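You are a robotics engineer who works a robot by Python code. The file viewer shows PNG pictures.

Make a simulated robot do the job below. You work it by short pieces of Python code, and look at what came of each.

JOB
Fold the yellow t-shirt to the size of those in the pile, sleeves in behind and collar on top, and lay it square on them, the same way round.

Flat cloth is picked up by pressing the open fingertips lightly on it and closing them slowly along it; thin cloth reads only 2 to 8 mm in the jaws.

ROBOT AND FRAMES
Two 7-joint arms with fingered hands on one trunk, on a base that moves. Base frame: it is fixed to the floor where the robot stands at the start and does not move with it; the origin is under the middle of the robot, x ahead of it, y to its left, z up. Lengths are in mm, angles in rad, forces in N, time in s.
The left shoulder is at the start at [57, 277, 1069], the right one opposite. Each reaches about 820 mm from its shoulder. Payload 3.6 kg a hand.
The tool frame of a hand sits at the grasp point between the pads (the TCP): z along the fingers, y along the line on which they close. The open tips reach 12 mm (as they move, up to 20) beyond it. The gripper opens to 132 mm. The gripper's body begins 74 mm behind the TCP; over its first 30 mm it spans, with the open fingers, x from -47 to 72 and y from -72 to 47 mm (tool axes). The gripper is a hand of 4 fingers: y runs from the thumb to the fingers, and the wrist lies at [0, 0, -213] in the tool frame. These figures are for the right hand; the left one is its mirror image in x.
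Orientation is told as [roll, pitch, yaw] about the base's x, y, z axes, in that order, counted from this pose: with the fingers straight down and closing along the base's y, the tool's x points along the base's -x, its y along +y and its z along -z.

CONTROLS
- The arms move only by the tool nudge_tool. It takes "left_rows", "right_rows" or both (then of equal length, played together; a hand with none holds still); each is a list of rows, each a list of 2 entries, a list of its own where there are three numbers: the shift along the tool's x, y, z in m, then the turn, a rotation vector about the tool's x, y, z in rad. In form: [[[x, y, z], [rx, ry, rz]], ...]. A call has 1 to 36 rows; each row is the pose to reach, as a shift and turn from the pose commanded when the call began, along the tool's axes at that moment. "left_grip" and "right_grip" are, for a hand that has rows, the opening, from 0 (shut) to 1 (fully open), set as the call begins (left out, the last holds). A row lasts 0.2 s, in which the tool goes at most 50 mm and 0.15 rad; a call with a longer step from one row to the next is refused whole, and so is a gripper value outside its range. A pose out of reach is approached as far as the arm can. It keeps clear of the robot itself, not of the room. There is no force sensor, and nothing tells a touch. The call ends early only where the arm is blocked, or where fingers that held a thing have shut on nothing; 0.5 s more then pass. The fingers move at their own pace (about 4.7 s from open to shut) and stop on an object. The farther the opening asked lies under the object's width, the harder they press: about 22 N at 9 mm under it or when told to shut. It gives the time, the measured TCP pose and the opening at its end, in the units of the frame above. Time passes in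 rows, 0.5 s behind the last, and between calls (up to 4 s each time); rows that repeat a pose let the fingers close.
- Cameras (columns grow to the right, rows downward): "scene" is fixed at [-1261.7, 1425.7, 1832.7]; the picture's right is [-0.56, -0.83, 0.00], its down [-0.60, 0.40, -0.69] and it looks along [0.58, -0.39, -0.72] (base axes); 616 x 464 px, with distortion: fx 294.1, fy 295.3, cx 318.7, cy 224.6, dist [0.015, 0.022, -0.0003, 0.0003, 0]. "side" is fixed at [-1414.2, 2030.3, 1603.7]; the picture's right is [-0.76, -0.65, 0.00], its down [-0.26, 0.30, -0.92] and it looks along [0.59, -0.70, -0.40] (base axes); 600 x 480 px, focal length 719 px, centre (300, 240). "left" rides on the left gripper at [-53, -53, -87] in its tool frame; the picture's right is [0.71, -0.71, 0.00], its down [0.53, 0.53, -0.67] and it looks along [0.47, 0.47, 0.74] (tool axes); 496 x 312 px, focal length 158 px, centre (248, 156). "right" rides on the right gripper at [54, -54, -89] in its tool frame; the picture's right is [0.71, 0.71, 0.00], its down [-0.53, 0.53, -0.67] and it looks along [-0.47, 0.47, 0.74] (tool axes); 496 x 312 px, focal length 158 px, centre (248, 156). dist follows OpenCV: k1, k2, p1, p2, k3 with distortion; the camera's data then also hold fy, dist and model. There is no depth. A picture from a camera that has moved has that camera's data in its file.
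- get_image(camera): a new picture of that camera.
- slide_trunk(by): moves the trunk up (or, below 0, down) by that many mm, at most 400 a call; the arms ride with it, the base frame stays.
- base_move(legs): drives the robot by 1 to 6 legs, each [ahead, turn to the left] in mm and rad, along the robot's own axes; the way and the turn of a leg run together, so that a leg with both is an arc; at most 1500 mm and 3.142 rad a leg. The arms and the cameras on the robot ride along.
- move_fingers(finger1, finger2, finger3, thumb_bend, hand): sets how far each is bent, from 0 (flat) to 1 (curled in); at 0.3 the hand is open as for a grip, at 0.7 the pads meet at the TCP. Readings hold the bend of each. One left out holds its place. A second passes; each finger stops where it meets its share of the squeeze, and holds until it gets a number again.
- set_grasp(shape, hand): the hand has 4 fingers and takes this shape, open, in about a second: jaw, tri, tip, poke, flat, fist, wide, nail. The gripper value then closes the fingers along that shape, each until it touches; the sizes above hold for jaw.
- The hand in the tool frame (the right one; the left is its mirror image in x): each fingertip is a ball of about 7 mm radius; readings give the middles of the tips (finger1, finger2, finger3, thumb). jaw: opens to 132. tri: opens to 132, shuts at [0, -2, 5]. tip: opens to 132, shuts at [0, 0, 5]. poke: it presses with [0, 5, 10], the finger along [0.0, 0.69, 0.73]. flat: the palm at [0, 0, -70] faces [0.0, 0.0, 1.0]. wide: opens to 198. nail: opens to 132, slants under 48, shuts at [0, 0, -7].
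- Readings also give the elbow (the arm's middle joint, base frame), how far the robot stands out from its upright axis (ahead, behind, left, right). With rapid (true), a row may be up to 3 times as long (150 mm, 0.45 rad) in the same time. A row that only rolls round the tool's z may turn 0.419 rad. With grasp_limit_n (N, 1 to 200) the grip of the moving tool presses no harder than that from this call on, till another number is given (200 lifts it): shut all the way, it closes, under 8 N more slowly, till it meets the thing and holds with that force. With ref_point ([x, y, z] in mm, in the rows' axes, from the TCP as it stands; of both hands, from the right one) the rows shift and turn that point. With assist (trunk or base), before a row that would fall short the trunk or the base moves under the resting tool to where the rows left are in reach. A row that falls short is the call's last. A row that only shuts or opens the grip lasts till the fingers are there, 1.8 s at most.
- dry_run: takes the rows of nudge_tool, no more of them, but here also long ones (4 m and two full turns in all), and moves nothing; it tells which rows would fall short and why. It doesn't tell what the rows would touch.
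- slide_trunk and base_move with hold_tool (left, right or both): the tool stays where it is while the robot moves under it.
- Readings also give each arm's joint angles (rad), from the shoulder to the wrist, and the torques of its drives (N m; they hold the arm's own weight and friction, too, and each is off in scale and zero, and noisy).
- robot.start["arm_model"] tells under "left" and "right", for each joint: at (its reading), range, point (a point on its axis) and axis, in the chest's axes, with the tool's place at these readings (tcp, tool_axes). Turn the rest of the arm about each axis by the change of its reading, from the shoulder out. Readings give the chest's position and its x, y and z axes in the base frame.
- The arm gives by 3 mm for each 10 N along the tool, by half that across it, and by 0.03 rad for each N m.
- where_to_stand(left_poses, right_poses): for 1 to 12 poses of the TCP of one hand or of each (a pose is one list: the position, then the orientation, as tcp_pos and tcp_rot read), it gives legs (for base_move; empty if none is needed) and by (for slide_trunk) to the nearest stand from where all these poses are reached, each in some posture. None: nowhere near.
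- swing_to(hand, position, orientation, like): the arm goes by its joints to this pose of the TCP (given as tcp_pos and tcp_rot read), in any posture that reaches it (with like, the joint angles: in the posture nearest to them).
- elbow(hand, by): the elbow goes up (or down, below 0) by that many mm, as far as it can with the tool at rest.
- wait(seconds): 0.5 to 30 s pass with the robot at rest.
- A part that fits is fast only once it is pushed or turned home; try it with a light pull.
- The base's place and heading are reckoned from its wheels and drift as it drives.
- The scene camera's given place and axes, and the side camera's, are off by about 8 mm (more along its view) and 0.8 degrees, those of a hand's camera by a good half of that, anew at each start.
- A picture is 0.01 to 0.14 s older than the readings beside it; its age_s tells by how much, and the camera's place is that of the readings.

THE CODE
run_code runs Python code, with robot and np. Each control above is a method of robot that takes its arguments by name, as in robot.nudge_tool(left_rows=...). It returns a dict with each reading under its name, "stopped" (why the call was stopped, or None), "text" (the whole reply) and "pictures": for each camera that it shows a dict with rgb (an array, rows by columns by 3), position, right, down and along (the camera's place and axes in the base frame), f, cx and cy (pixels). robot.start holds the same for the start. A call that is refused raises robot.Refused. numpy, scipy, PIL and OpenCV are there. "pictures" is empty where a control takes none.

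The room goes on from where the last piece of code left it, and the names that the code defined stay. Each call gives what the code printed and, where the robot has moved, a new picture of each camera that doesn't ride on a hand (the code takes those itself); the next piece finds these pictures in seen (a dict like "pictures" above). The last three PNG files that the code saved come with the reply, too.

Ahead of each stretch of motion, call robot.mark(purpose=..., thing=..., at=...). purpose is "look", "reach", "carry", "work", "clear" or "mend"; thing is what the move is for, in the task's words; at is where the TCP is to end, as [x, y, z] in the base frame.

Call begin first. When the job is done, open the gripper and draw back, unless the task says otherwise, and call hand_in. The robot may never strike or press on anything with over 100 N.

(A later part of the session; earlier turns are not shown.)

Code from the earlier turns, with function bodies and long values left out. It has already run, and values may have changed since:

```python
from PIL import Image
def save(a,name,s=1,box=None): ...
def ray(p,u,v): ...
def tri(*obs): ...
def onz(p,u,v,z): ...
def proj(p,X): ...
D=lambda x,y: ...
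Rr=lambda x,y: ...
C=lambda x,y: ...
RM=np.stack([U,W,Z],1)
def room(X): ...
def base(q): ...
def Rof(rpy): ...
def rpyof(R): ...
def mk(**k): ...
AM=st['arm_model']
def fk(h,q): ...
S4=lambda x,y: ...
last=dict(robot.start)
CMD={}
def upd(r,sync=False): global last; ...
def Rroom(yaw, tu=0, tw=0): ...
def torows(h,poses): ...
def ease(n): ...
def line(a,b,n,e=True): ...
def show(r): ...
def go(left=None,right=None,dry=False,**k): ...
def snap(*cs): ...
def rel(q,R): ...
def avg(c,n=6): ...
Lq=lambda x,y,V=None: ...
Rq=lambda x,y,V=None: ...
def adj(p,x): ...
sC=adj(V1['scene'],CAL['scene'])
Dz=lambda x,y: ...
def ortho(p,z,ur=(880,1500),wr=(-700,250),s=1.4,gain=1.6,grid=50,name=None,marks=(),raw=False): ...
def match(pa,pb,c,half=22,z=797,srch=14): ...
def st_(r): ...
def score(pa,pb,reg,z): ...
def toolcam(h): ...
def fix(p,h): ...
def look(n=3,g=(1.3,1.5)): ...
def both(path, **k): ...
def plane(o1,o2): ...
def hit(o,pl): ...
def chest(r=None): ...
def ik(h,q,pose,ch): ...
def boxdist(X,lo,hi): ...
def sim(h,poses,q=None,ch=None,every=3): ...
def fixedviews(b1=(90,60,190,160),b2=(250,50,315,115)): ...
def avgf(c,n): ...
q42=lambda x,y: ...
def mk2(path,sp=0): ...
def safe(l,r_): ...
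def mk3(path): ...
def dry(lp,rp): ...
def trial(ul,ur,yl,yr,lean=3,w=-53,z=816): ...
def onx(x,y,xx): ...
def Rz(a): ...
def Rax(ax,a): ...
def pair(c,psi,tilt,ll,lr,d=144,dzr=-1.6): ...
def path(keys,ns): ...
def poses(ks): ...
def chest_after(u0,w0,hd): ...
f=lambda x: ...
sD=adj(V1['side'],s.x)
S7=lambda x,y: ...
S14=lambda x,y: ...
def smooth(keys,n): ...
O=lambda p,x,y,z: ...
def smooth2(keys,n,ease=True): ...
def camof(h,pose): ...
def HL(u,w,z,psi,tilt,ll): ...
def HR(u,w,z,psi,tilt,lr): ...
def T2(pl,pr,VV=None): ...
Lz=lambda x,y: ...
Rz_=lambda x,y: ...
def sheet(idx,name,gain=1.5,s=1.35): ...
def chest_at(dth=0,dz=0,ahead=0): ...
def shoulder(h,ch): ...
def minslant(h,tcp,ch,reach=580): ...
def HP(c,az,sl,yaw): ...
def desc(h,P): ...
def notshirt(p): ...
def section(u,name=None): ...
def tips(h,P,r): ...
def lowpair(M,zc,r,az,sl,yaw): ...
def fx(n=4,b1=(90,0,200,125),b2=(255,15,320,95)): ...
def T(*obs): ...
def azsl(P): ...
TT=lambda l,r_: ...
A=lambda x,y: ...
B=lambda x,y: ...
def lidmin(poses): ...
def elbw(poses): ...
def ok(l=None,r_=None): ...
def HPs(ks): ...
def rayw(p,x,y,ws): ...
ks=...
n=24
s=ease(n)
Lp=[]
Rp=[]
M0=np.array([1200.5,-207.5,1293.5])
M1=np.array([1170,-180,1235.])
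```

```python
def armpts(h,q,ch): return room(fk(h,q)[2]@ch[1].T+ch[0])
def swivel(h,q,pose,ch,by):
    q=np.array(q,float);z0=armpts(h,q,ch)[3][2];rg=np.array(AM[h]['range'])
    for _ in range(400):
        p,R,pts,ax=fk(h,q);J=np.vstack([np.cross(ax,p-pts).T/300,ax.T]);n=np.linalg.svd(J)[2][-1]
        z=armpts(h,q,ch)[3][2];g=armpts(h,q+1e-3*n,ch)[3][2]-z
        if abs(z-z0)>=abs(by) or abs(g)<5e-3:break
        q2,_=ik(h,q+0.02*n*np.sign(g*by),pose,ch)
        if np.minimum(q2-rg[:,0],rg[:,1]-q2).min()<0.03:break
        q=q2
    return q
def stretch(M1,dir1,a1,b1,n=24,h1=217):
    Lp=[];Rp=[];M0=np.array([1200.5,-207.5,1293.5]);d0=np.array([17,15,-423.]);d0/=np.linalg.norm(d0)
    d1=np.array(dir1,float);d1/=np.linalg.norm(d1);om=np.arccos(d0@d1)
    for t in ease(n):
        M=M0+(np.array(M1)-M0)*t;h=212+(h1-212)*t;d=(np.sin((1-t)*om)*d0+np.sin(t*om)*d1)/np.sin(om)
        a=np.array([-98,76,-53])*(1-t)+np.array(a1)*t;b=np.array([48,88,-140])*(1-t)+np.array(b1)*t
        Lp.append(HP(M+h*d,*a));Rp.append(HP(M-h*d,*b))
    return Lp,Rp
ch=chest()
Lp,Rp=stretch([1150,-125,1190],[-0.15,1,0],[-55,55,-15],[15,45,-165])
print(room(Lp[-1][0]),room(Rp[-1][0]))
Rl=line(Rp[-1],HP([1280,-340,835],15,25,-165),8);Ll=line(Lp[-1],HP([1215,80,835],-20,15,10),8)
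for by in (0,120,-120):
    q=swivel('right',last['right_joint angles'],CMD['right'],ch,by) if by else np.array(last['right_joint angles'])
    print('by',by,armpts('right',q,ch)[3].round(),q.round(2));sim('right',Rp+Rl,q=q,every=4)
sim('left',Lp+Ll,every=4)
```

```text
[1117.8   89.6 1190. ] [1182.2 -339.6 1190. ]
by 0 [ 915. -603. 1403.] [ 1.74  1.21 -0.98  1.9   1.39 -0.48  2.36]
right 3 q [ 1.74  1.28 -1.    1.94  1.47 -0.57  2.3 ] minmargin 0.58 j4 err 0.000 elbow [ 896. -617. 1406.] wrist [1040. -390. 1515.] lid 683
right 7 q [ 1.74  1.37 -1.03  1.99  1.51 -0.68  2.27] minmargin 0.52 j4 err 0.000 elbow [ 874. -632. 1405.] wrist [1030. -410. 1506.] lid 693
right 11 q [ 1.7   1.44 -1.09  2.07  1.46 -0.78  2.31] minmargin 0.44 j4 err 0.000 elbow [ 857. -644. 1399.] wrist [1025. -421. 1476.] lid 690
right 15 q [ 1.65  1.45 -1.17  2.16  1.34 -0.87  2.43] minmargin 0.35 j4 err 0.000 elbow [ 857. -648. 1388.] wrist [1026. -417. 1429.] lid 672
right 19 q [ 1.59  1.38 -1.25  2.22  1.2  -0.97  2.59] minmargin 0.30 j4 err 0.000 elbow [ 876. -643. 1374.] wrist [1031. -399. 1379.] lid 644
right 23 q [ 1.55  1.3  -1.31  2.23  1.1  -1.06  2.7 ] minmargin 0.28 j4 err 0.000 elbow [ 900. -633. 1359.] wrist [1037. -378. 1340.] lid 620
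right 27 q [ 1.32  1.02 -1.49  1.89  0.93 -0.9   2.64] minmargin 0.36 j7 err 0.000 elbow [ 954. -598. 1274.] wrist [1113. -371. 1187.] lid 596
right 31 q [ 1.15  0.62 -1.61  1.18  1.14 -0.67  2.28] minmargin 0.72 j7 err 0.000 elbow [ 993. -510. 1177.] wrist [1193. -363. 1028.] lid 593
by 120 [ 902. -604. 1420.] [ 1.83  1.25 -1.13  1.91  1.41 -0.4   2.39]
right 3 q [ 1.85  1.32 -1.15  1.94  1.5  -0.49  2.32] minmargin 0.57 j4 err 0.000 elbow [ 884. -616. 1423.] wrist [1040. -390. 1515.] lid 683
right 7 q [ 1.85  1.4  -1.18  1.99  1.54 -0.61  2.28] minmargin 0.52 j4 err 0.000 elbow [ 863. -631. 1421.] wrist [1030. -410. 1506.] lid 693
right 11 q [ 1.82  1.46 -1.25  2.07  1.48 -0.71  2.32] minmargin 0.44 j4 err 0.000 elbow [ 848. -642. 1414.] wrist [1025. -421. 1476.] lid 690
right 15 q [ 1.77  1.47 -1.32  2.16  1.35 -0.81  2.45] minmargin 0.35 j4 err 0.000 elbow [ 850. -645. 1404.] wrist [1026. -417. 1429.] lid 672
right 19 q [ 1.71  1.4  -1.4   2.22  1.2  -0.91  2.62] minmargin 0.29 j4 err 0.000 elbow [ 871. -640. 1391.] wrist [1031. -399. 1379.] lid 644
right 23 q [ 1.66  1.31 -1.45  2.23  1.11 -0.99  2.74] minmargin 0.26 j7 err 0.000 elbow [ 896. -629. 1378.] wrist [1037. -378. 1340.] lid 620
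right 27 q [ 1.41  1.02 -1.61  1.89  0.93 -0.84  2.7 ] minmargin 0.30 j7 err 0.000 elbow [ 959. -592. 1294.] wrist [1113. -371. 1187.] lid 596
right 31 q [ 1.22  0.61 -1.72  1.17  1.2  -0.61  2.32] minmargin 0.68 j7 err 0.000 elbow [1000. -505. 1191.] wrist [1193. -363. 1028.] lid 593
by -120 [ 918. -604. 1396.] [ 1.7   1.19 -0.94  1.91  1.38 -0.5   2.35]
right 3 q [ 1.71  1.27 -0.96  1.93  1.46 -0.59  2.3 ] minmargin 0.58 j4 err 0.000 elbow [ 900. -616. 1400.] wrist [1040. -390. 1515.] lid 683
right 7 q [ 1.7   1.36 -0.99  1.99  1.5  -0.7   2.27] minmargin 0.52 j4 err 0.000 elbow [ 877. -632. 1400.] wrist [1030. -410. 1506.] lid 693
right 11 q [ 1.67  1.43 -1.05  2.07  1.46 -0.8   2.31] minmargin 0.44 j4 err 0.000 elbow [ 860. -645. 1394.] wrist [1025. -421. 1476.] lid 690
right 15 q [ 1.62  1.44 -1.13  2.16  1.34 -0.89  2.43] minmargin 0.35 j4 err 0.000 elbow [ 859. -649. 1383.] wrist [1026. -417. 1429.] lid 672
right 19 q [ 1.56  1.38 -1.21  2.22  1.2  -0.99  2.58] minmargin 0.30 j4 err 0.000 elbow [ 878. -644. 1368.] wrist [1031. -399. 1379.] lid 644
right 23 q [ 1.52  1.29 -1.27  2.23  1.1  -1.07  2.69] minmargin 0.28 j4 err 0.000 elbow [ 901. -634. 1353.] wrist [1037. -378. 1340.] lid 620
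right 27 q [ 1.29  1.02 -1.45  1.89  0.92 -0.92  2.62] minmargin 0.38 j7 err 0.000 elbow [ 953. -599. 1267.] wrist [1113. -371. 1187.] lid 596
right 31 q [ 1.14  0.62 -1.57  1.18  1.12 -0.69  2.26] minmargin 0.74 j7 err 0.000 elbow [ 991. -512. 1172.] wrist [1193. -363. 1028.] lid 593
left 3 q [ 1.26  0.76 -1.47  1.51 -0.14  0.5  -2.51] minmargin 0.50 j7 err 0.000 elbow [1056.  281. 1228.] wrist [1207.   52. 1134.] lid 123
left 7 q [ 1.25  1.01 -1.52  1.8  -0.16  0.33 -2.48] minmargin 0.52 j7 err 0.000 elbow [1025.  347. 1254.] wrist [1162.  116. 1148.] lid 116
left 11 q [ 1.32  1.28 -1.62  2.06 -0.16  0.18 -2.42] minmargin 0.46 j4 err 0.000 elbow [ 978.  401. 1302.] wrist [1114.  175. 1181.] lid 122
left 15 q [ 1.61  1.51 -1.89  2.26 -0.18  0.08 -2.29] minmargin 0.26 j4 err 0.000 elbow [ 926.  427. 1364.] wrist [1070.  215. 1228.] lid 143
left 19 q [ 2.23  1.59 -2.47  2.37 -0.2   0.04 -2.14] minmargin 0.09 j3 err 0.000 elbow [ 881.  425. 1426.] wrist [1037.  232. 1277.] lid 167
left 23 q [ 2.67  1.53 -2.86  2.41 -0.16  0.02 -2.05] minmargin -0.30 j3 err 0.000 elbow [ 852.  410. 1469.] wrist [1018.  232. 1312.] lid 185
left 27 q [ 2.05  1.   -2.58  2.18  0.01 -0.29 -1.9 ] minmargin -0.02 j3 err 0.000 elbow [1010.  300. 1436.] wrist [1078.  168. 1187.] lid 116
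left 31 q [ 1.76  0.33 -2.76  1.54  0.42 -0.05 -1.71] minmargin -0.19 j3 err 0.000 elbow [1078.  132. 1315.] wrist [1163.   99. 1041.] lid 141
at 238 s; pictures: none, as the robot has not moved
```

```python
def swivel(h,q,pose,ch,by):
    q,_=ik(h,q,pose,ch);z0=armpts(h,q,ch)[3][2];rg=np.array(AM[h]['range'])
    for _ in range(400):
        p,R,pts,ax=fk(h,q);J=np.vstack([np.cross(ax,p-pts).T/300,ax.T]);n=np.linalg.svd(J)[2][-1]
        z=armpts(h,q,ch)[3][2];g=armpts(h,q+0.03*n,ch)[3][2]-armpts(h,q-0.03*n,ch)[3][2]
        if abs(z-z0)>=abs(by) or abs(g)<0.5:break
        q2,_=ik(h,q+0.02*n*np.sign(g*by),pose,ch)
        if np.minimum(q2-rg[:,0],rg[:,1]-q2).min()<0.03:break
        q=q2
    return q
Lp,Rp=stretch([1185,-125,1160],[-0.12,1,0],[-70,35,-25],[10,30,-140])
print(room(Lp[-1][0]),room(Rp[-1][0]))
Rl=line(Rp[-1],HP([1335,-340,880],10,40,-140),8);Ll=line(Lp[-1],HP([1285,80,880],-20,30,0),8)
for by in (0,120,-100):
    q=swivel('right',last['right_joint angles'],CMD['right'],ch,by) if by else np.array(last['right_joint angles'])
    print('by',by,armpts('right',q,ch)[3].round(),q.round(2));sim('right',Rp+Rl,q=q,every=4)
sim('left',Lp+Ll,every=4)
```

```text
[1159.1   90.5 1160. ] [1210.9 -340.5 1160. ]
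by 0 [ 915. -603. 1403.] [ 1.74  1.21 -0.98  1.9   1.39 -0.48  2.36]
right 3 q [ 1.76  1.27 -1.02  1.92  1.49 -0.59  2.22] minmargin 0.59 j4 err 0.000 elbow [ 898. -614. 1409.] wrist [1042. -388. 1518.] lid 681
right 7 q [ 1.78  1.34 -1.07  1.95  1.55 -0.75  2.09] minmargin 0.57 j4 err 0.000 elbow [ 881. -624. 1411.] wrist [1038. -404. 1512.] lid 689
right 11 q [ 1.77  1.36 -1.15  1.99  1.53 -0.91  2.02] minmargin 0.53 j4 err 0.000 elbow [ 876. -630. 1407.] wrist [1045. -408. 1486.] lid 683
right 15 q [ 1.73  1.33 -1.25  2.01  1.46 -1.03  2.01] minmargin 0.50 j4 err 0.000 elbow [ 888. -626. 1398.] wrist [1063. -399. 1439.] lid 662
right 19 q [ 1.68  1.23 -1.35  2.    1.4  -1.11  2.03] minmargin 0.52 j4 err 0.000 elbow [ 916. -612. 1382.] wrist [1086. -378. 1386.] lid 633
right 23 q [ 1.64  1.13 -1.42  1.95  1.38 -1.15  2.05] minmargin 0.57 j4 err 0.000 elbow [ 940. -596. 1367.] wrist [1106. -359. 1344.] lid 609
right 27 q [ 1.4   0.93 -1.54  1.72  1.   -0.89  2.13] minmargin 0.80 j4 err 0.000 elbow [ 975. -572. 1283.] wrist [1152. -361. 1194.] lid 593
right 31 q [ 1.17  0.63 -1.58  1.18  0.78 -0.57  2.11] minmargin 0.89 j7 err 0.000 elbow [ 995. -512. 1183.] wrist [1200. -364. 1043.] lid 593
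by 120 [ 848. -581. 1499.] [ 2.37  1.28 -1.85  1.91  1.04 -0.04  2.96]
right 3 q [ 2.73  1.2  -2.33  1.91  1.06  0.09  3.  ] minmargin -0.00 j7 err 0.000 elbow [ 804. -551. 1546.] wrist [1042. -388. 1518.] lid 681
right 7 q [ 2.93  1.04 -2.7   1.93  0.97  0.2   3.11] minmargin -0.13 j3 err 0.000 elbow [ 777. -508. 1579.] wrist [1038. -404. 1512.] lid 689
right 11 q [ 2.95  0.88 -2.88  1.96  0.89  0.23  3.15] minmargin -0.31 j3 err 0.000 elbow [ 783. -465. 1594.] wrist [1045. -408. 1486.] lid 683
right 15 q [ 2.85  0.72 -2.94  1.98  0.86  0.21  3.17] minmargin -0.37 j3 err 0.000 elbow [ 819. -423. 1593.] wrist [1063. -399. 1439.] lid 662
right 19 q [ 2.72  0.55 -2.95  1.97  0.86  0.2   3.21] minmargin -0.38 j3 err 0.000 elbow [ 867. -379. 1575.] wrist [1086. -379. 1386.] lid 633
right 23 q [ 2.61  0.4  -2.96  1.92  0.87  0.23  3.27] minmargin -0.39 j3 err 0.000 elbow [ 902. -341. 1550.] wrist [1106. -359. 1344.] lid 609
right 27 q [ 2.06  0.58 -2.58  1.7   0.76 -0.22  3.09] minmargin -0.09 j7 err 0.000 elbow [1000. -435. 1429.] wrist [1152. -361. 1194.] lid 593
right 31 q [ 1.56  0.45 -2.38  1.17  0.54 -0.24  3.07] minmargin -0.07 j7 err 0.000 elbow [1032. -442. 1266.] wrist [1200. -364. 1043.] lid 593
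by -100 [ 983. -560. 1302.] [ 1.38  0.85 -0.37  1.89  1.23 -0.95  2.17]
right 3 q [ 1.39  0.94 -0.39  1.9   1.28 -1.05  2.11] minmargin 0.61 j4 err 0.000 elbow [ 968. -579. 1313.] wrist [1042. -388. 1518.] lid 681
right 7 q [ 1.38  1.04 -0.44  1.93  1.33 -1.18  2.02] minmargin 0.59 j4 err 0.000 elbow [ 948. -600. 1320.] wrist [1038. -404. 1512.] lid 689
right 11 q [ 1.34  1.11 -0.52  1.97  1.34 -1.3   1.96] minmargin 0.55 j4 err 0.000 elbow [ 933. -616. 1317.] wrist [1045. -408. 1486.] lid 683
right 15 q [ 1.3   1.12 -0.64  2.    1.3  -1.4   1.93] minmargin 0.52 j4 err 0.000 elbow [ 931. -619. 1305.] wrist [1063. -399. 1439.] lid 662
right 19 q [ 1.27  1.06 -0.77  1.98  1.24 -1.47  1.93] minmargin 0.53 j4 err 0.000 elbow [ 943. -609. 1286.] wrist [1086. -378. 1386.] lid 633
right 23 q [ 1.24  0.98 -0.87  1.94  1.2  -1.51  1.94] minmargin 0.50 j6 err 0.000 elbow [ 956. -595. 1268.] wrist [1106. -359. 1344.] lid 609
right 27 q [ 1.04  0.84 -1.02  1.71  0.86 -1.18  1.88] minmargin 0.81 j4 err 0.000 elbow [ 958. -575. 1190.] wrist [1152. -361. 1194.] lid 593
right 31 q [ 0.93  0.57 -1.11  1.17  0.67 -0.75  1.78] minmargin 0.97 j2 err 0.000 elbow [ 965. -513. 1122.] wrist [1200. -364. 1043.] lid 593
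left 3 q [ 1.31  0.74 -1.51  1.45 -0.15  0.56 -2.47] minmargin 0.53 j7 err 0.000 elbow [1061.  272. 1237.] wrist [1218.   49. 1139.] lid 133
left 7 q [ 1.38  0.96 -1.63  1.68 -0.2   0.45 -2.39] minmargin 0.61 j7 err 0.000 elbow [1040.  325. 1278.] wrist [1191.  108. 1159.] lid 135
left 11 q [ 1.56  1.17 -1.84  1.87 -0.26  0.38 -2.25] minmargin 0.64 j4 err 0.000 elbow [1008.  363. 1338.] wrist [1162.  162. 1198.] lid 144
left 15 q [ 1.87  1.3  -2.12  1.99 -0.36  0.38 -2.03] minmargin 0.44 j3 err 0.000 elbow [ 971.  376. 1401.] wrist [1139.  196. 1249.] lid 157
left 19 q [ 2.18  1.33 -2.38  2.05 -0.46  0.43 -1.81] minmargin 0.19 j3 err 0.000 elbow [ 940.  372. 1451.] wrist [1124.  207. 1299.] lid 167
left 23 q [ 2.37  1.3  -2.51  2.06 -0.51  0.49 -1.66] minmargin 0.05 j3 err 0.000 elbow [ 922.  361. 1482.] wrist [1117.  205. 1334.] lid 181
left 27 q [ 2.08  0.88 -2.62  1.92 -0.48 -0.02 -1.49] minmargin -0.05 j3 err 0.000 elbow [1022.  264. 1444.] wrist [1146.  165. 1202.] lid 122
left 31 q [ 1.78  0.41 -2.75  1.52 -0.22 -0.22 -1.31] minmargin -0.18 j3 err 0.000 elbow [1078.  152. 1331.] wrist [1185.  116. 1064.] lid 126
at 238 s; pictures: none, as the robot has not moved
```

```python
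def stretch(M1,dir1,a1,b1,n=24,h1=217):
    Lp=[];Rp=[];M0=np.array([1200.5,-207.5,1293.5]);d0=np.array([17,15,-423.]);d0/=np.linalg.norm(d0)
    d1=np.array(dir1,float);d1/=np.linalg.norm(d1);om=np.arccos(d0@d1)
    for t in ease(n):
        M=M0+(np.array(M1)-M0)*t+np.array([20,8,0])*np.sin(np.pi*t);h=212+(h1-212)*t;d=(np.sin((1-t)*om)*d0+np.sin(t*om)*d1)/np.sin(om)
        a=np.array([-98,76,-53])*(1-t)+np.array(a1)*t;tb=1-(1-t)**2;b=np.array([48,88,-140])*(1-tb)+np.array(b1)*tb
        Lp.append(HP(M+h*d,*a));Rp.append(HP(M-h*d,*b))
    return Lp,Rp
Lp,Rp=stretch([1195,-125,1160],[-0.10,1,0],[-72,42,-27],[10,35,-140])
print(room(Lp[-1][0]),room(Rp[-1][0]))
sim('right',Rp,every=4);sim('left',Lp,every=6)
if ok(Lp,Rp):
    robot.mark(purpose='work',thing='yellow t-shirt',at=[float(x) for x in Lp[-1][0]])
    go(Lp,Rp)
    V6=look(3,(1.6,1.6));fx(4,(60,0,220,150),(245,0,325,100))
```

```text
[1173.4   90.9 1160. ] [1216.6 -340.9 1160. ]
right 3 q [ 1.84  1.23 -1.05  1.87  1.49 -0.73  2.19] minmargin 0.64 j4 err 0.000 elbow [ 905. -600. 1424.] wrist [1043. -372. 1536.] lid 679
right 7 q [ 1.92  1.21 -1.15  1.81  1.55 -1.    2.04] minmargin 0.70 j4 err 0.000 elbow [ 905. -591. 1437.] wrist [1053. -367. 1545.] lid 681
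right 11 q [ 1.91  1.19 -1.24  1.8   1.56 -1.16  1.95] minmargin 0.72 j4 err 0.000 elbow [ 912. -588. 1434.] wrist [1077. -365. 1518.] lid 671
right 15 q [ 1.83  1.19 -1.33  1.85  1.52 -1.19  1.94] minmargin 0.66 j4 err 0.000 elbow [ 919. -593. 1415.] wrist [1096. -367. 1458.] lid 651
right 19 q [ 1.73  1.18 -1.4   1.94  1.41 -1.14  2.02] minmargin 0.58 j4 err 0.000 elbow [ 927. -599. 1390.] wrist [1100. -367. 1389.] lid 628
right 23 q [ 1.65  1.15 -1.46  2.    1.27 -1.08  2.12] minmargin 0.52 j4 err 0.000 elbow [ 935. -600. 1368.] wrist [1096. -362. 1334.] lid 610
left 5 q [ 1.3   0.83 -1.53  1.48 -0.16  0.58 -2.47] minmargin 0.54 j7 err 0.000 elbow [1052.  296. 1245.] wrist [1222.   85. 1142.] lid 126
left 11 q [ 1.44  1.14 -1.71  1.72 -0.24  0.51 -2.32] minmargin 0.68 j7 err 0.000 elbow [1010.  365. 1311.] wrist [1193.  178. 1187.] lid 127
left 17 q [ 1.78  1.37 -2.    1.92 -0.41  0.49 -2.02] minmargin 0.57 j3 err 0.000 elbow [ 958.  395. 1387.] wrist [1155.  224. 1261.] lid 149
left 23 q [ 2.11  1.43 -2.23  2.02 -0.58  0.53 -1.7 ] minmargin 0.34 j3 err 0.000 elbow [ 925.  396. 1434.] wrist [1129.  226. 1318.] lid 172
reach True lid 124 relbow -604
t 244.1 stopped None
left [1172.9   90.7 1161.2] cmd [1173.4   90.9 1160. ] rot [-32.7 -28.2 -18.4] w 0.0 elbow [ 923.1  398.  1432.2] q [ 2.1   1.45 -2.2   2.02 -0.61  0.54 -1.68]
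right [1216.6 -341.7 1161.2] cmd [1216.6 -340.9 1160. ] rot [  19.3   30.1 -134.8] w 0.0 elbow [ 934.1 -601.3 1369. ] q [ 1.65  1.16 -1.45  2.    1.27 -1.08  2.12]
at 245 s; pictures: scene, side, l.png, r.png, f.png
```

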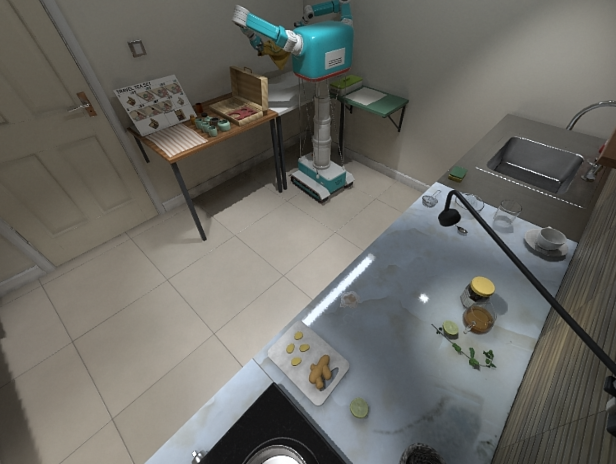

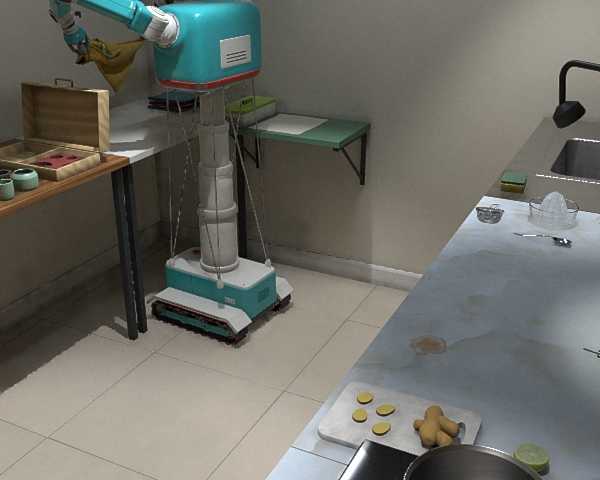

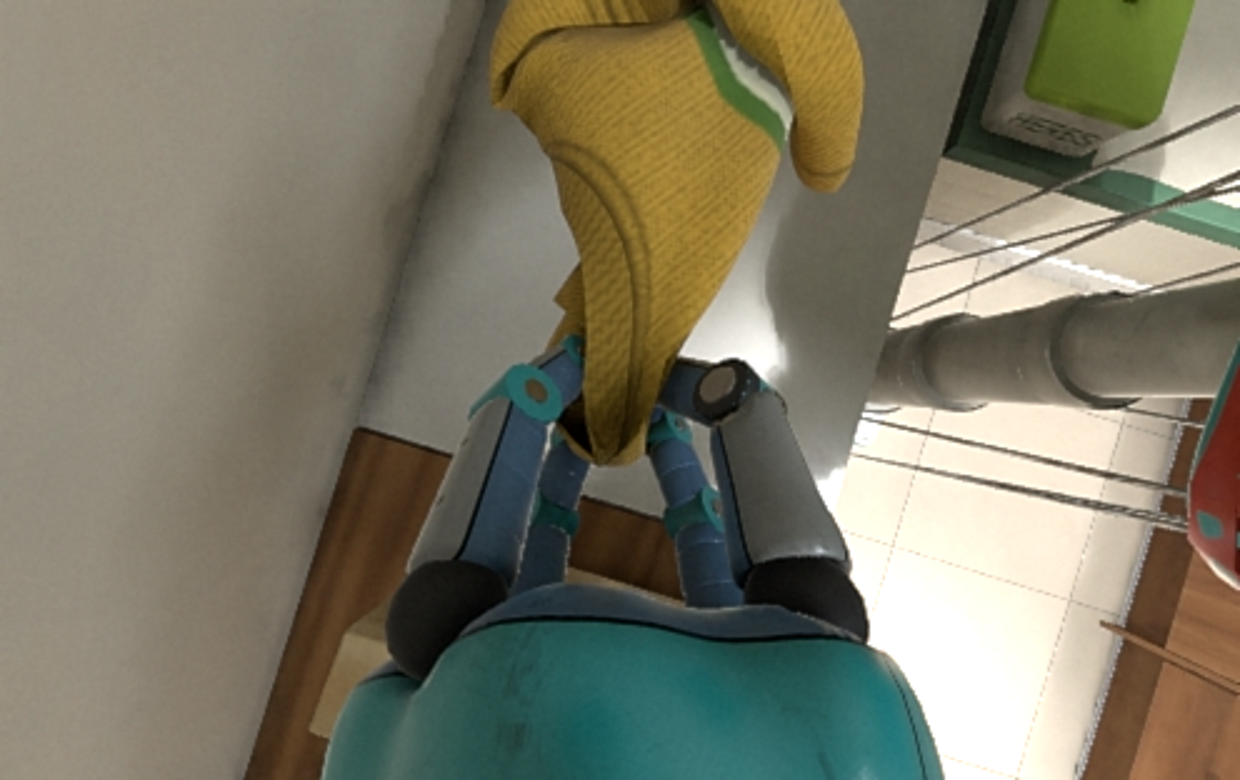

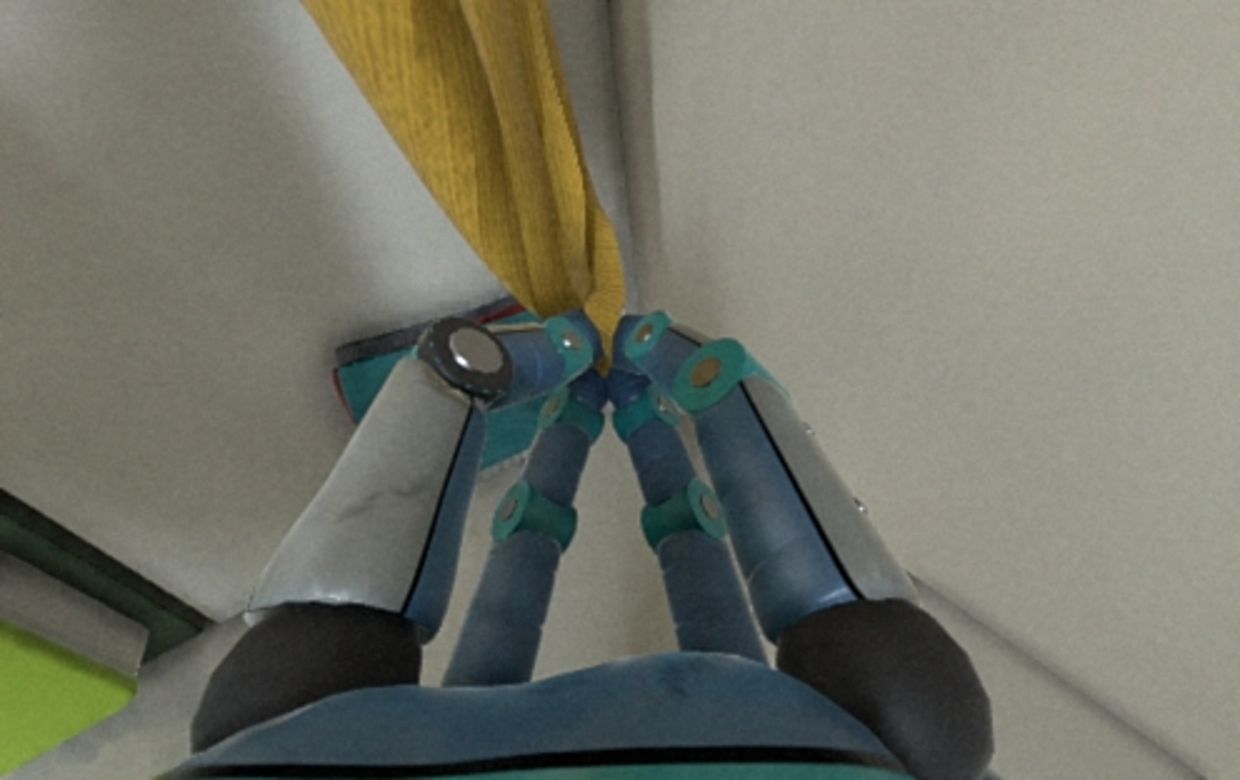

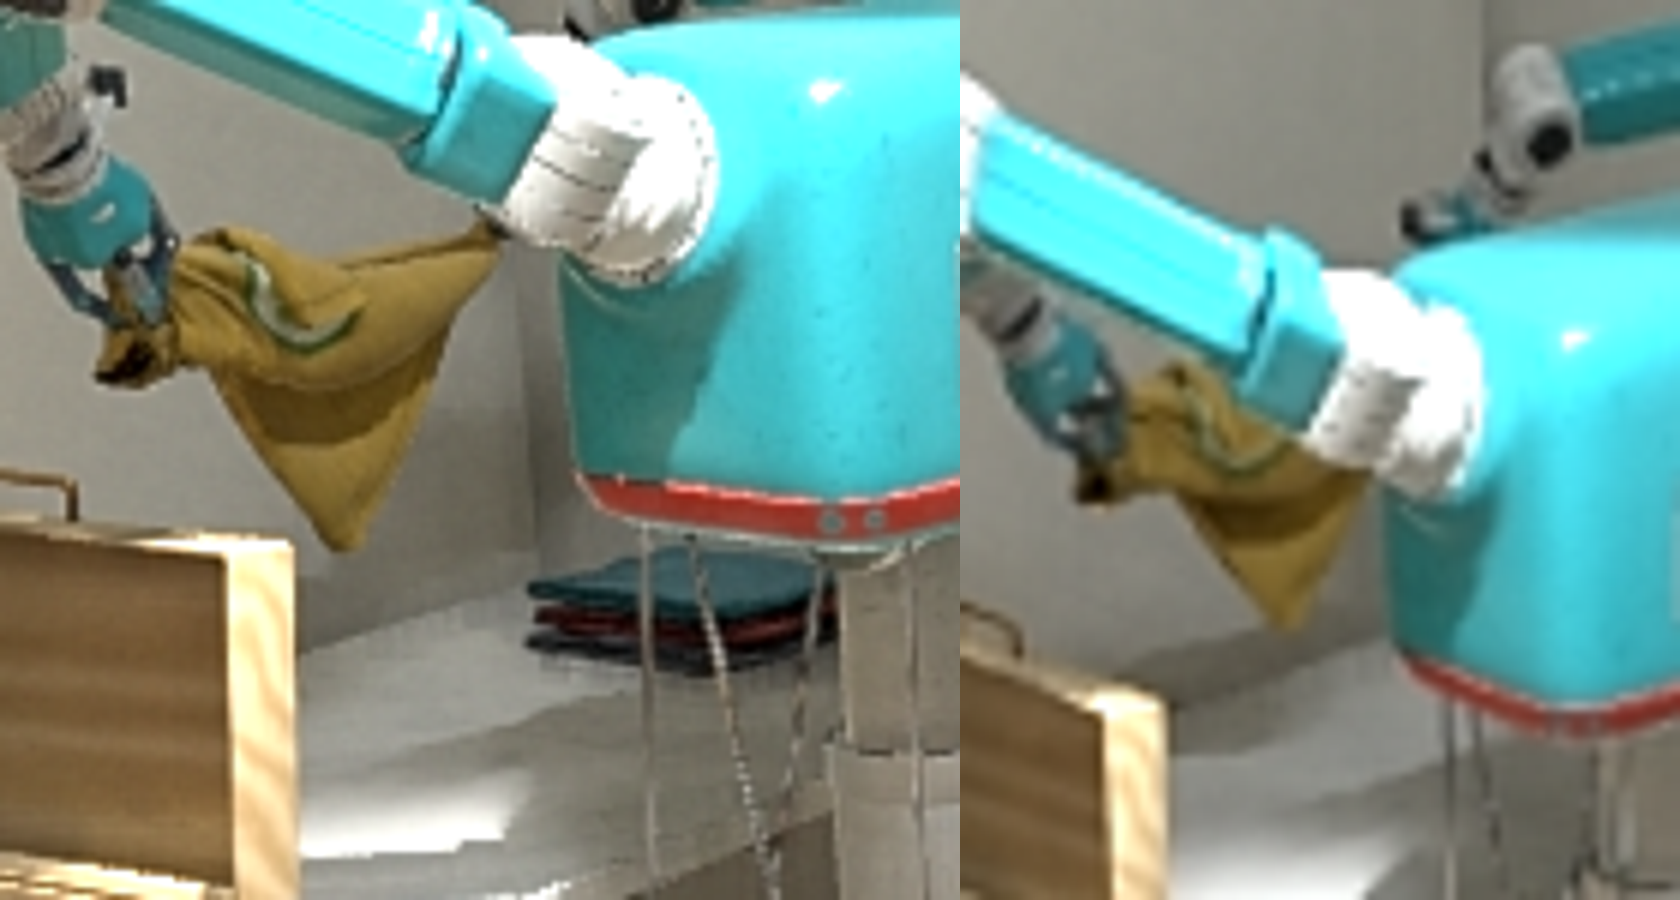

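```python
def onu(p,x,y,u):
    c,d=ray(p,x,y);c=room(c);d=RM.T@d;return (c+d*(u-c[0])/d[0]).round()
for u in (1170,1200,1230):
    a=onu(sD,60+345/6,552/6,u);print(a,onu(sC,245+(1283-960)/9,630/9,u),np.linalg.norm(a-room(CMD['right'][0])).round(),np.linalg.norm(a-room(CMD['left'][0])).round())
a=np.mean([robot.get_image(camera='side')['pictures']['side']['rgb'] for _ in range(12)],0)
A=Image.fromarray(np.clip(a*2.2,0,255).astype(np.uint8)).crop((68,28,152,100)).resize((1176,1008),Image.LANCZOS);A.save('f.png')
```

```text
[1170.  -72.  964.] [1170.  -94.  961.] 336.0 255.0
[1200. -107.  955.] [1200. -120.  948.] 311.0 286.0
[1230. -141.  945.] [1230. -147.  935.] 294.0 321.0
at 245 s; pictures: f.png
```

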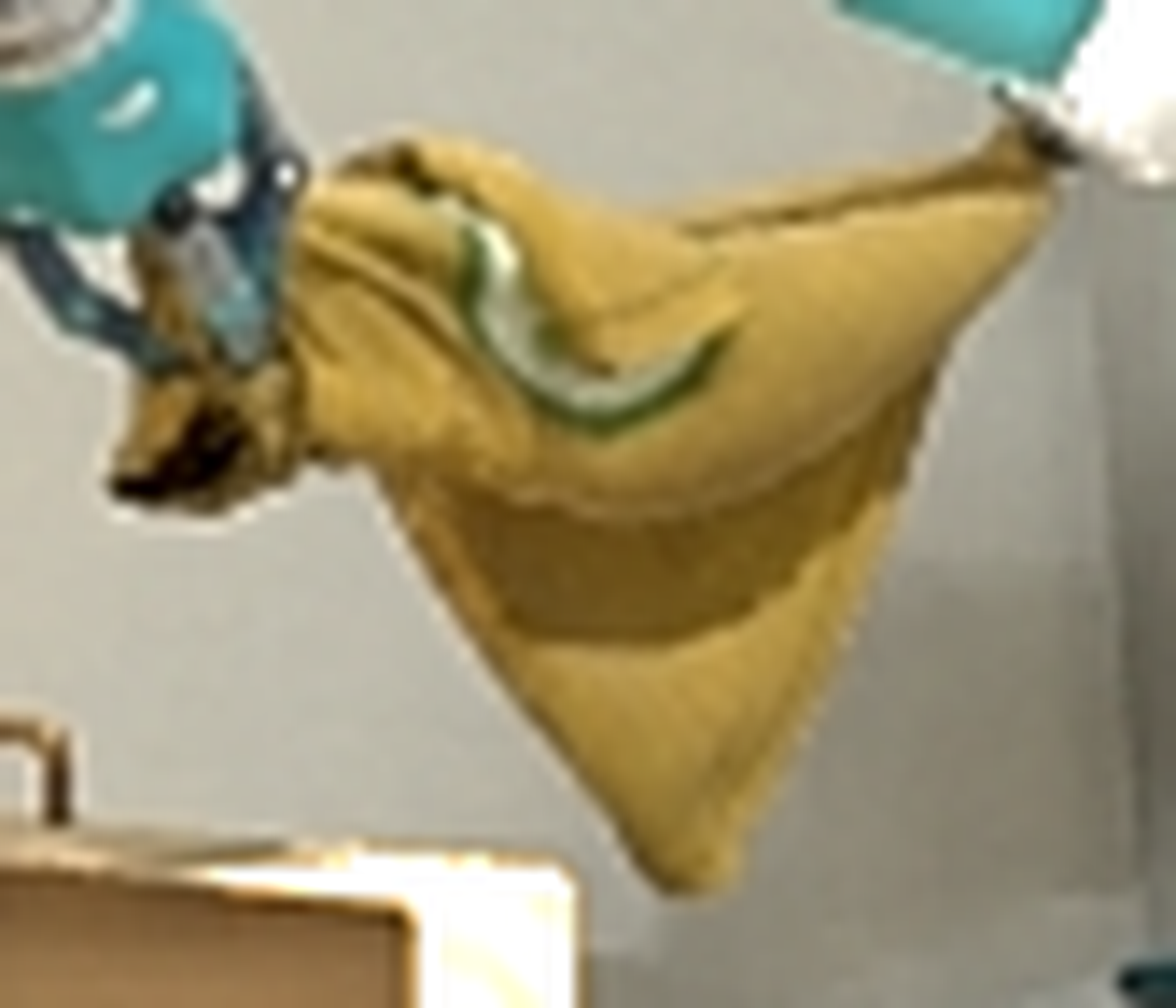

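```python
kl=smooth([[1173.4,90.9,1160,-72,42,-27],[1100,92,1065,-62,22,-22],[1120,92,1000,-50,18,-16],[1210,90,918,-35,20,-10],[1300,86,852,-22,28,-5]],24)
kr=smooth([[1216.6,-340.9,1160,10,35,-140],[1165,-334,1065,8,20,-140],[1180,-334,1000,6,18,-140],[1262,-335,918,5,28,-140],[1345,-338,852,5,44,-140]],24)
Lp,Rp=HPs(kl),HPs(kr)
print([round(np.linalg.norm(a[0]-b[0])) for a,b in zip(Lp,Rp)])
sim('right',Rp,every=4);sim('left',Lp,every=4)
if ok(Lp,Rp):
    robot.mark(purpose='work',thing='yellow t-shirt',at=[float(x) for x in Lp[-1][0]])
    go(Lp,Rp)
    V7=look(3,(1.6,1.6));fx(4,(60,20,220,170),(245,20,325,120))
```

```text
[434, 434, 433, 433, 432, 432, 431, 431, 431, 431, 430, 430, 430, 429, 429, 428, 428, 427, 427, 427, 427, 427, 426, 426]
right 3 q [ 1.62  1.13 -1.48  2.01  1.3  -1.11  2.13] minmargin 0.50 j4 err 0.000 elbow [ 941. -598. 1360.] wrist [1093. -356. 1314.] lid 600
right 7 q [ 1.55  1.06 -1.55  2.01  1.33 -1.14  2.15] minmargin 0.50 j4 err 0.000 elbow [ 957. -588. 1337.] wrist [1093. -344. 1263.] lid 585
right 11 q [ 1.46  0.96 -1.6   1.89  1.25 -1.07  2.13] minmargin 0.63 j4 err 0.000 elbow [ 974. -574. 1302.] wrist [1114. -341. 1203.] lid 581
right 15 q [ 1.31  0.78 -1.64  1.55  0.99 -0.86  2.13] minmargin 0.87 j7 err 0.000 elbow [ 993. -541. 1240.] wrist [1161. -344. 1110.] lid 583
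right 19 q [ 1.18  0.61 -1.63  1.22  0.7  -0.64  2.22] minmargin 0.78 j7 err 0.000 elbow [ 996. -508. 1184.] wrist [1188. -348. 1035.] lid 586
right 23 q [ 1.12  0.53 -1.6   1.06  0.55 -0.55  2.27] minmargin 0.73 j7 err 0.000 elbow [ 994. -489. 1158.] wrist [1198. -351. 1005.] lid 588
left 3 q [ 2.23  1.37 -2.4   2.13 -0.79  0.43 -1.47] minmargin 0.17 j3 err 0.000 elbow [ 928.  380. 1455.] wrist [1103.  205. 1304.] lid 158
left 7 q [ 2.39  0.94 -2.76  2.29 -0.97  0.1  -1.07] minmargin -0.20 j3 err 0.000 elbow [ 966.  269. 1511.] wrist [1062.  161. 1260.] lid 139
left 11 q [ 2.26  0.62 -2.84  2.18 -0.87 -0.14 -0.96] minmargin -0.28 j3 err 0.000 elbow [1015.  182. 1482.] wrist [1078.  142. 1202.] lid 130
left 15 q [ 1.97  0.5  -2.79  1.8  -0.81 -0.12 -0.9 ] minmargin -0.22 j3 err 0.000 elbow [1062.  164. 1396.] wrist [1148.  132. 1121.] lid 119
left 19 q [ 1.77  0.4  -2.78  1.48 -0.77 -0.13 -0.87] minmargin -0.21 j3 err 0.000 elbow [1078.  153. 1327.] wrist [1192.  127. 1062.] lid 116
left 23 q [ 1.7   0.36 -2.79  1.34 -0.74 -0.14 -0.85] minmargin -0.22 j3 err 0.000 elbow [1080.  147. 1299.] wrist [1207.  124. 1040.] lid 117
reach True lid 116 relbow -600
t 250.4 stopped None
left [1300.1   85.7  852.6] cmd [1300.   86.  852.] rot [ -8.8 -26.8  -3. ] w 0.0 elbow [1063.7  267.9 1248.9] q [ 1.4   0.73 -2.05  1.38 -2.08  0.41 -0.15]
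right [1345.9 -339.8  852.9] cmd [1345. -338.  852.] rot [  28.9   34.7 -130.9] w 0.0 elbow [ 994.3 -492.1 1159.9] q [ 1.13  0.55 -1.6   1.07  0.56 -0.55  2.27]
at 252 s; pictures: scene, side, l.png, r.png, f.png
```

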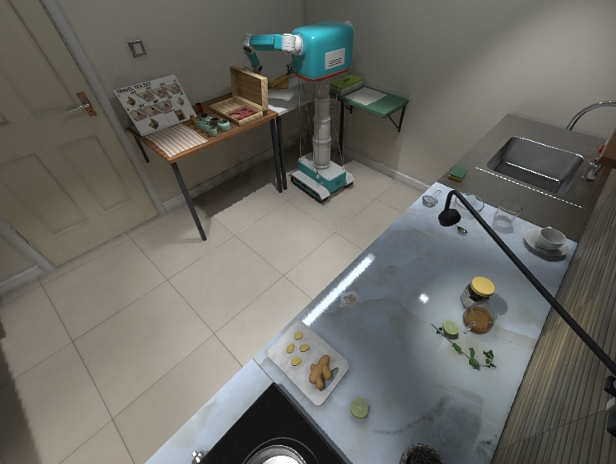

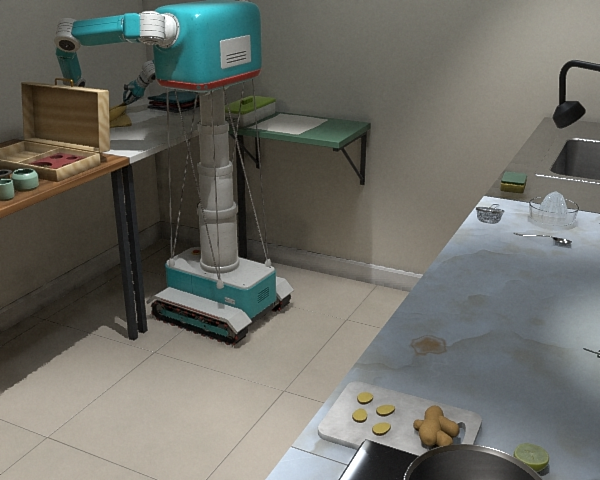

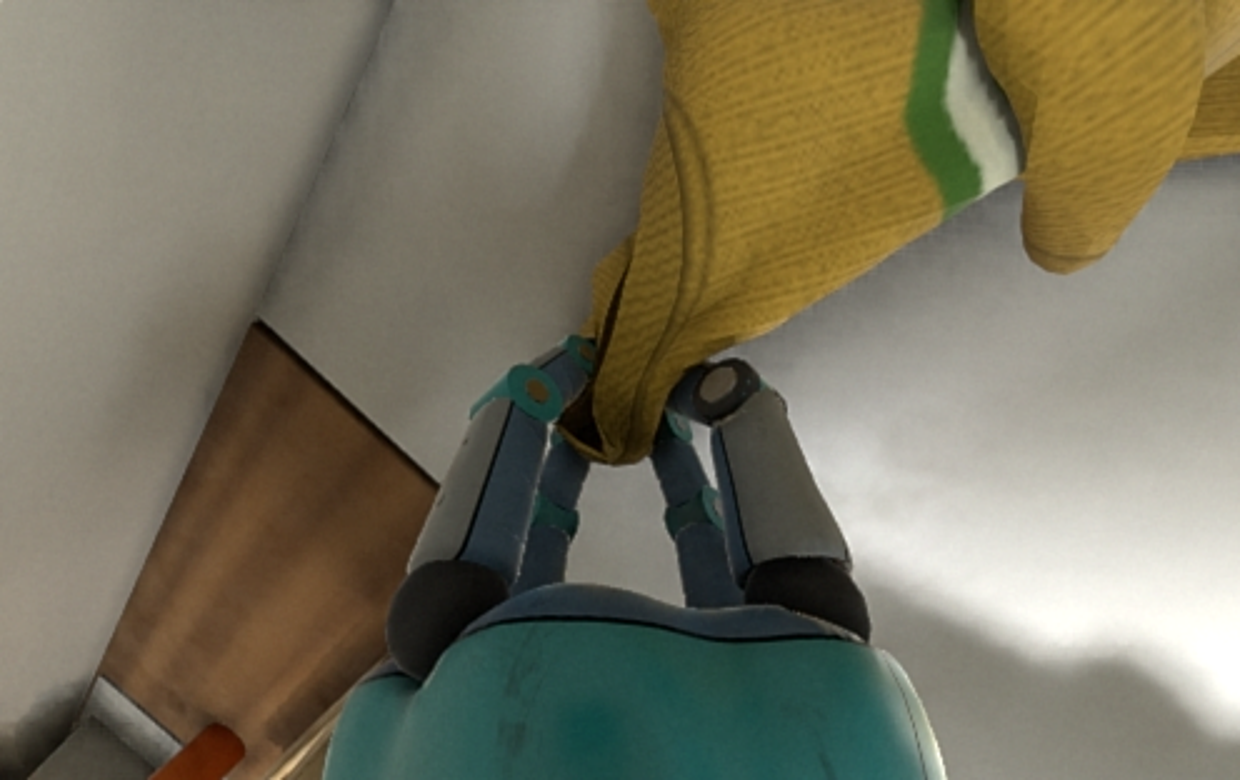

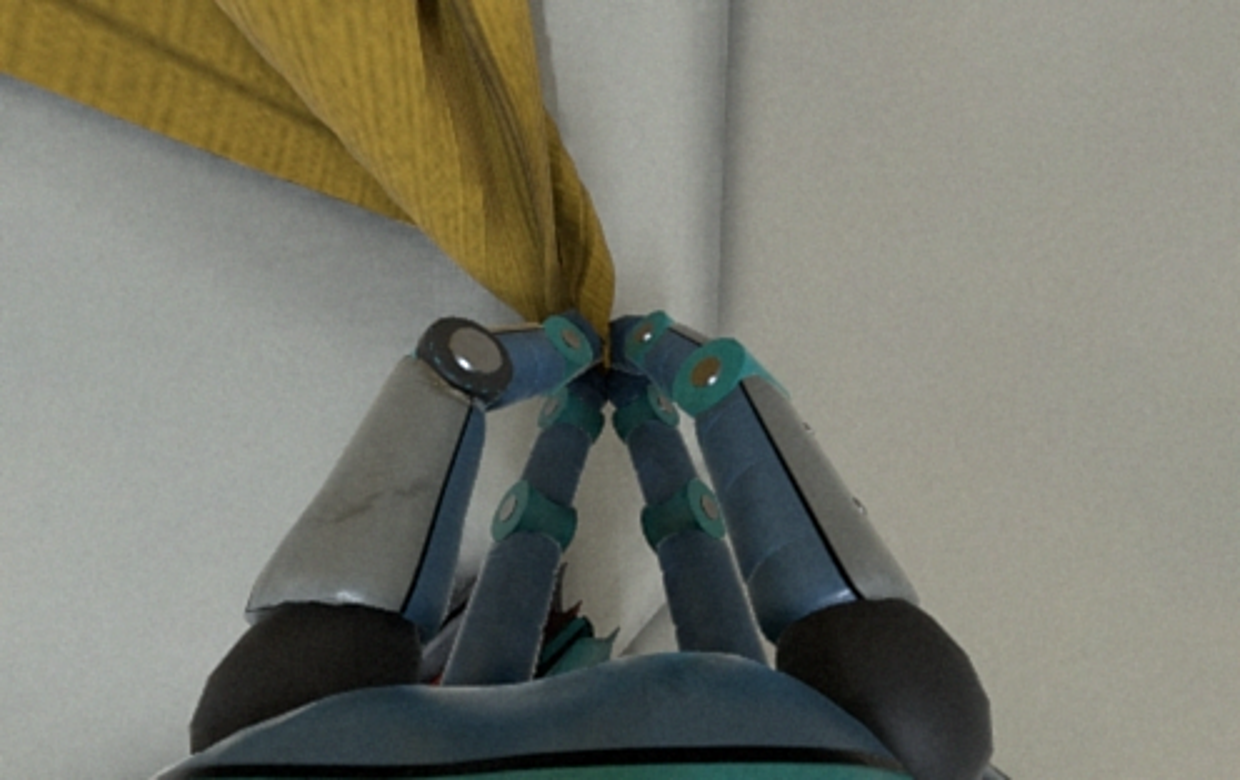

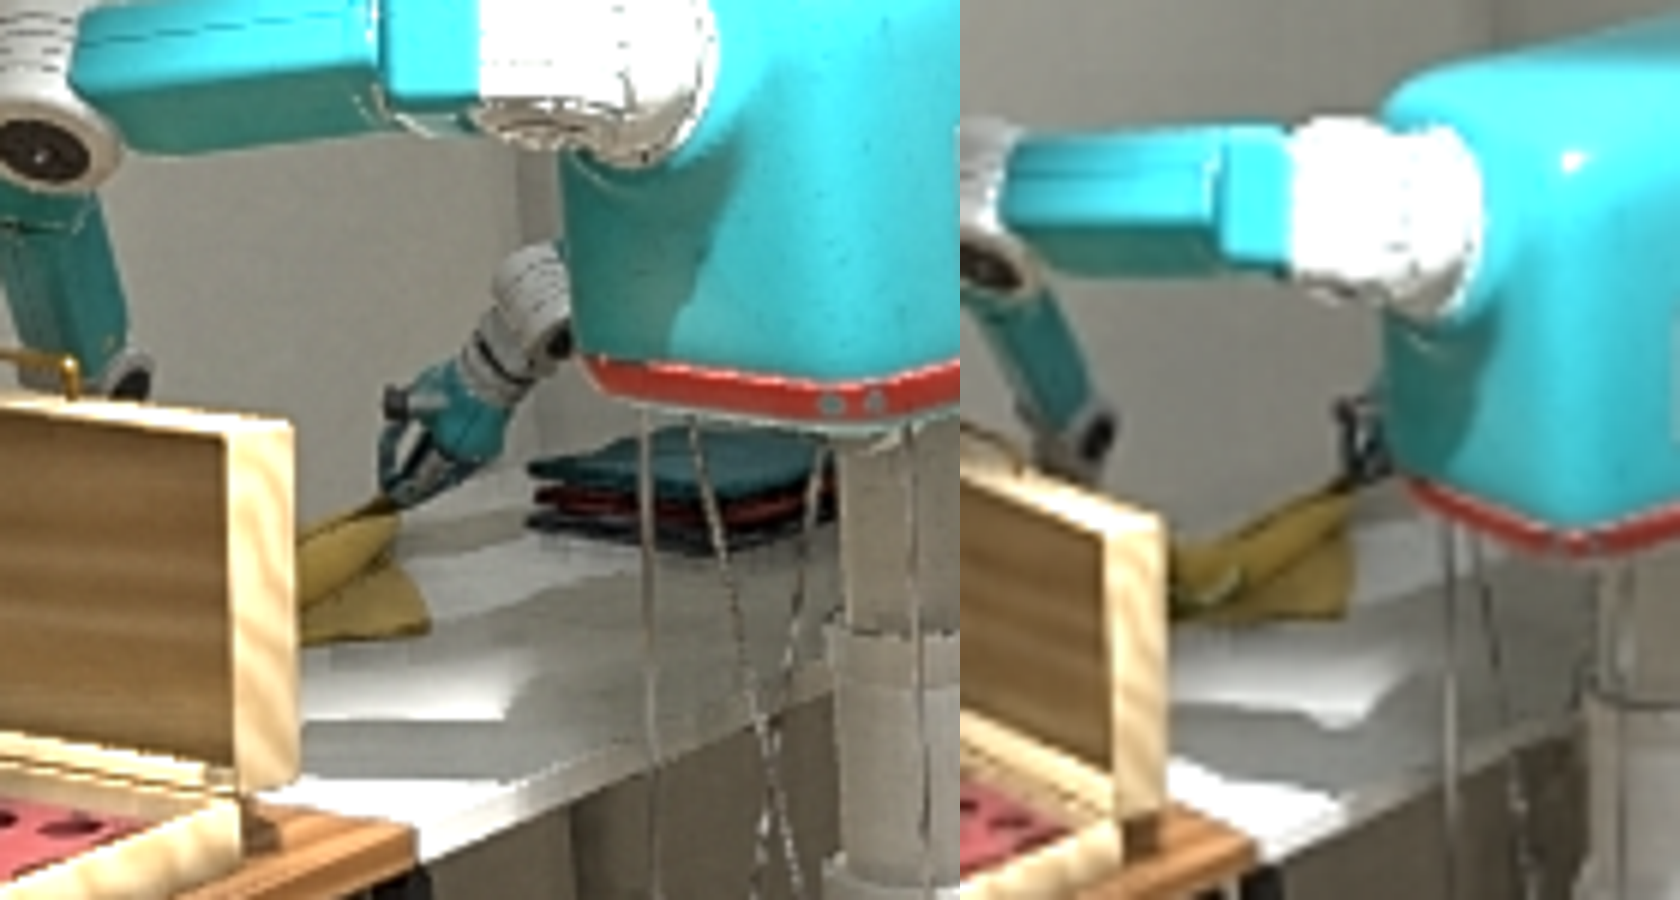

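```python
show(last)
print(room(onz(sD,60+430/6,20+632/6,802)),room(onz(sC,245+(1346-960)/9,20+618/9,802)))
kl=[[1300,86,852,-22,28,-5]]*4+smooth([[1300,86,852,-22,28,-5],[1275,72,915,-25,22,-5],[1205,-20,965,-25,12,-2],[1150,-110,930,-25,4,0]],13)
Lp=HPs(kl);sim('left',Lp,every=4);print(ok(Lp,None))
```

```text
t 250.4 stopped None
left [1300.1   85.7  852.6] cmd [1300.   86.  852.] rot [ -8.8 -26.8  -3. ] w 0.0 elbow [1063.7  267.9 1248.9] q [ 1.4   0.73 -2.05  1.38 -2.08  0.41 -0.15]
right [1345.9 -339.8  852.9] cmd [1345. -338.  852.] rot [  28.9   34.7 -130.9] w 0.0 elbow [ 994.3 -492.1 1159.9] q [ 1.13  0.55 -1.6   1.07  0.56 -0.55  2.27]
[1173.6 -147.4  802. ] [1148.4 -140.3  802. ]
left 3 q [ 1.39  0.72 -2.06  1.36 -2.07  0.4  -0.16] minmargin 0.51 j3 err 0.000 elbow [1064.  266. 1247.] wrist [1207.  123. 1040.] lid 78
left 7 q [ 1.52  0.78 -2.1   1.48 -1.84  0.44 -0.3 ] minmargin 0.46 j3 err 0.000 elbow [1064.  270. 1290.] wrist [1208.  120. 1088.] lid 105
left 11 q [ 1.75  0.65 -2.01  1.67 -1.55  0.77 -0.17] minmargin 0.55 j3 err 0.000 elbow [1072.  209. 1348.] wrist [1164.   -2. 1173.] lid 230
left 15 q [ 1.71  0.37 -1.95  1.51 -1.42  0.88 -0.09] minmargin 0.62 j3 err 0.000 elbow [1078.  128. 1314.] wrist [1138.  -99. 1145.] lid 258
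left 16 q [ 1.71  0.35 -1.95  1.5  -1.42  0.89 -0.09] minmargin 0.62 j3 err 0.000 elbow [1077.  124. 1311.] wrist [1136. -104. 1142.] lid 258
reach True lid 78 relbow 0
False
at 256 s; pictures: scene, side
```

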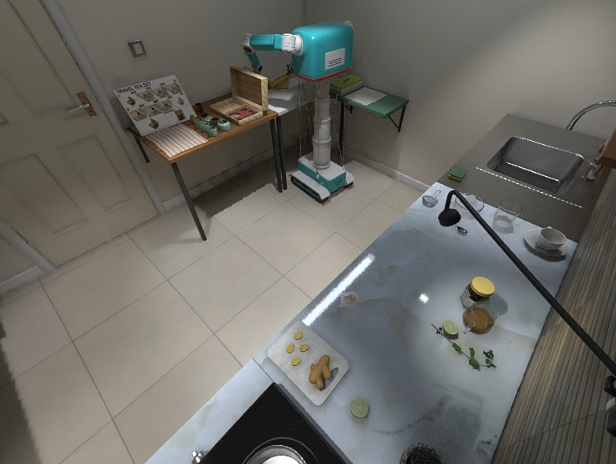

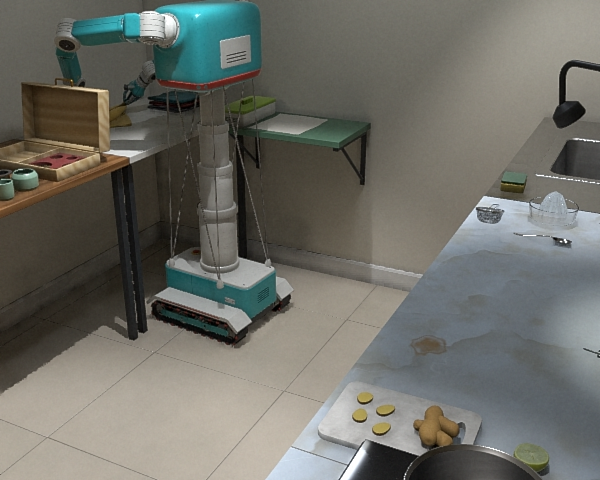

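```python
kl=[[1300,86,852,-22,28,-5]]*5+smooth([[1300,86,852,-22,28,-5],[1280,68,920,-25,20,-5],[1210,-25,965,-25,10,-2],[1160,-125,925,-25,2,0]],14)
Lp=HPs(kl)
robot.mark(purpose='reach',thing='yellow t-shirt hem corner',at=[float(x) for x in base(np.array([1172,-143,812.]))])
go(Lp,None,left_grip=0.42)
V8=look(3,(1.6,1.6));ortho(V8['left'],802,(1000,1400),(-400,100),2.0,1.6,50,'o.png')
```

```text
t 261.0 stopped None
left [1160.  -125.3  925.4] cmd [1160. -125.  925.] rot [-0.9 -2.  -0.1] w 56.9 elbow [1075.   106.6 1301. ] q [ 1.69  0.29 -1.94  1.37 -1.33  0.92 -0.19]
right [1345.7 -340.1  852.9] cmd [1345. -338.  852.] rot [  28.9   34.7 -130.9] w 0.0 elbow [ 994.3 -492.1 1159.9] q [ 1.13  0.55 -1.6   1.07  0.56 -0.55  2.27]
at 261 s; pictures: scene, side, l.png, r.png, o.png
```

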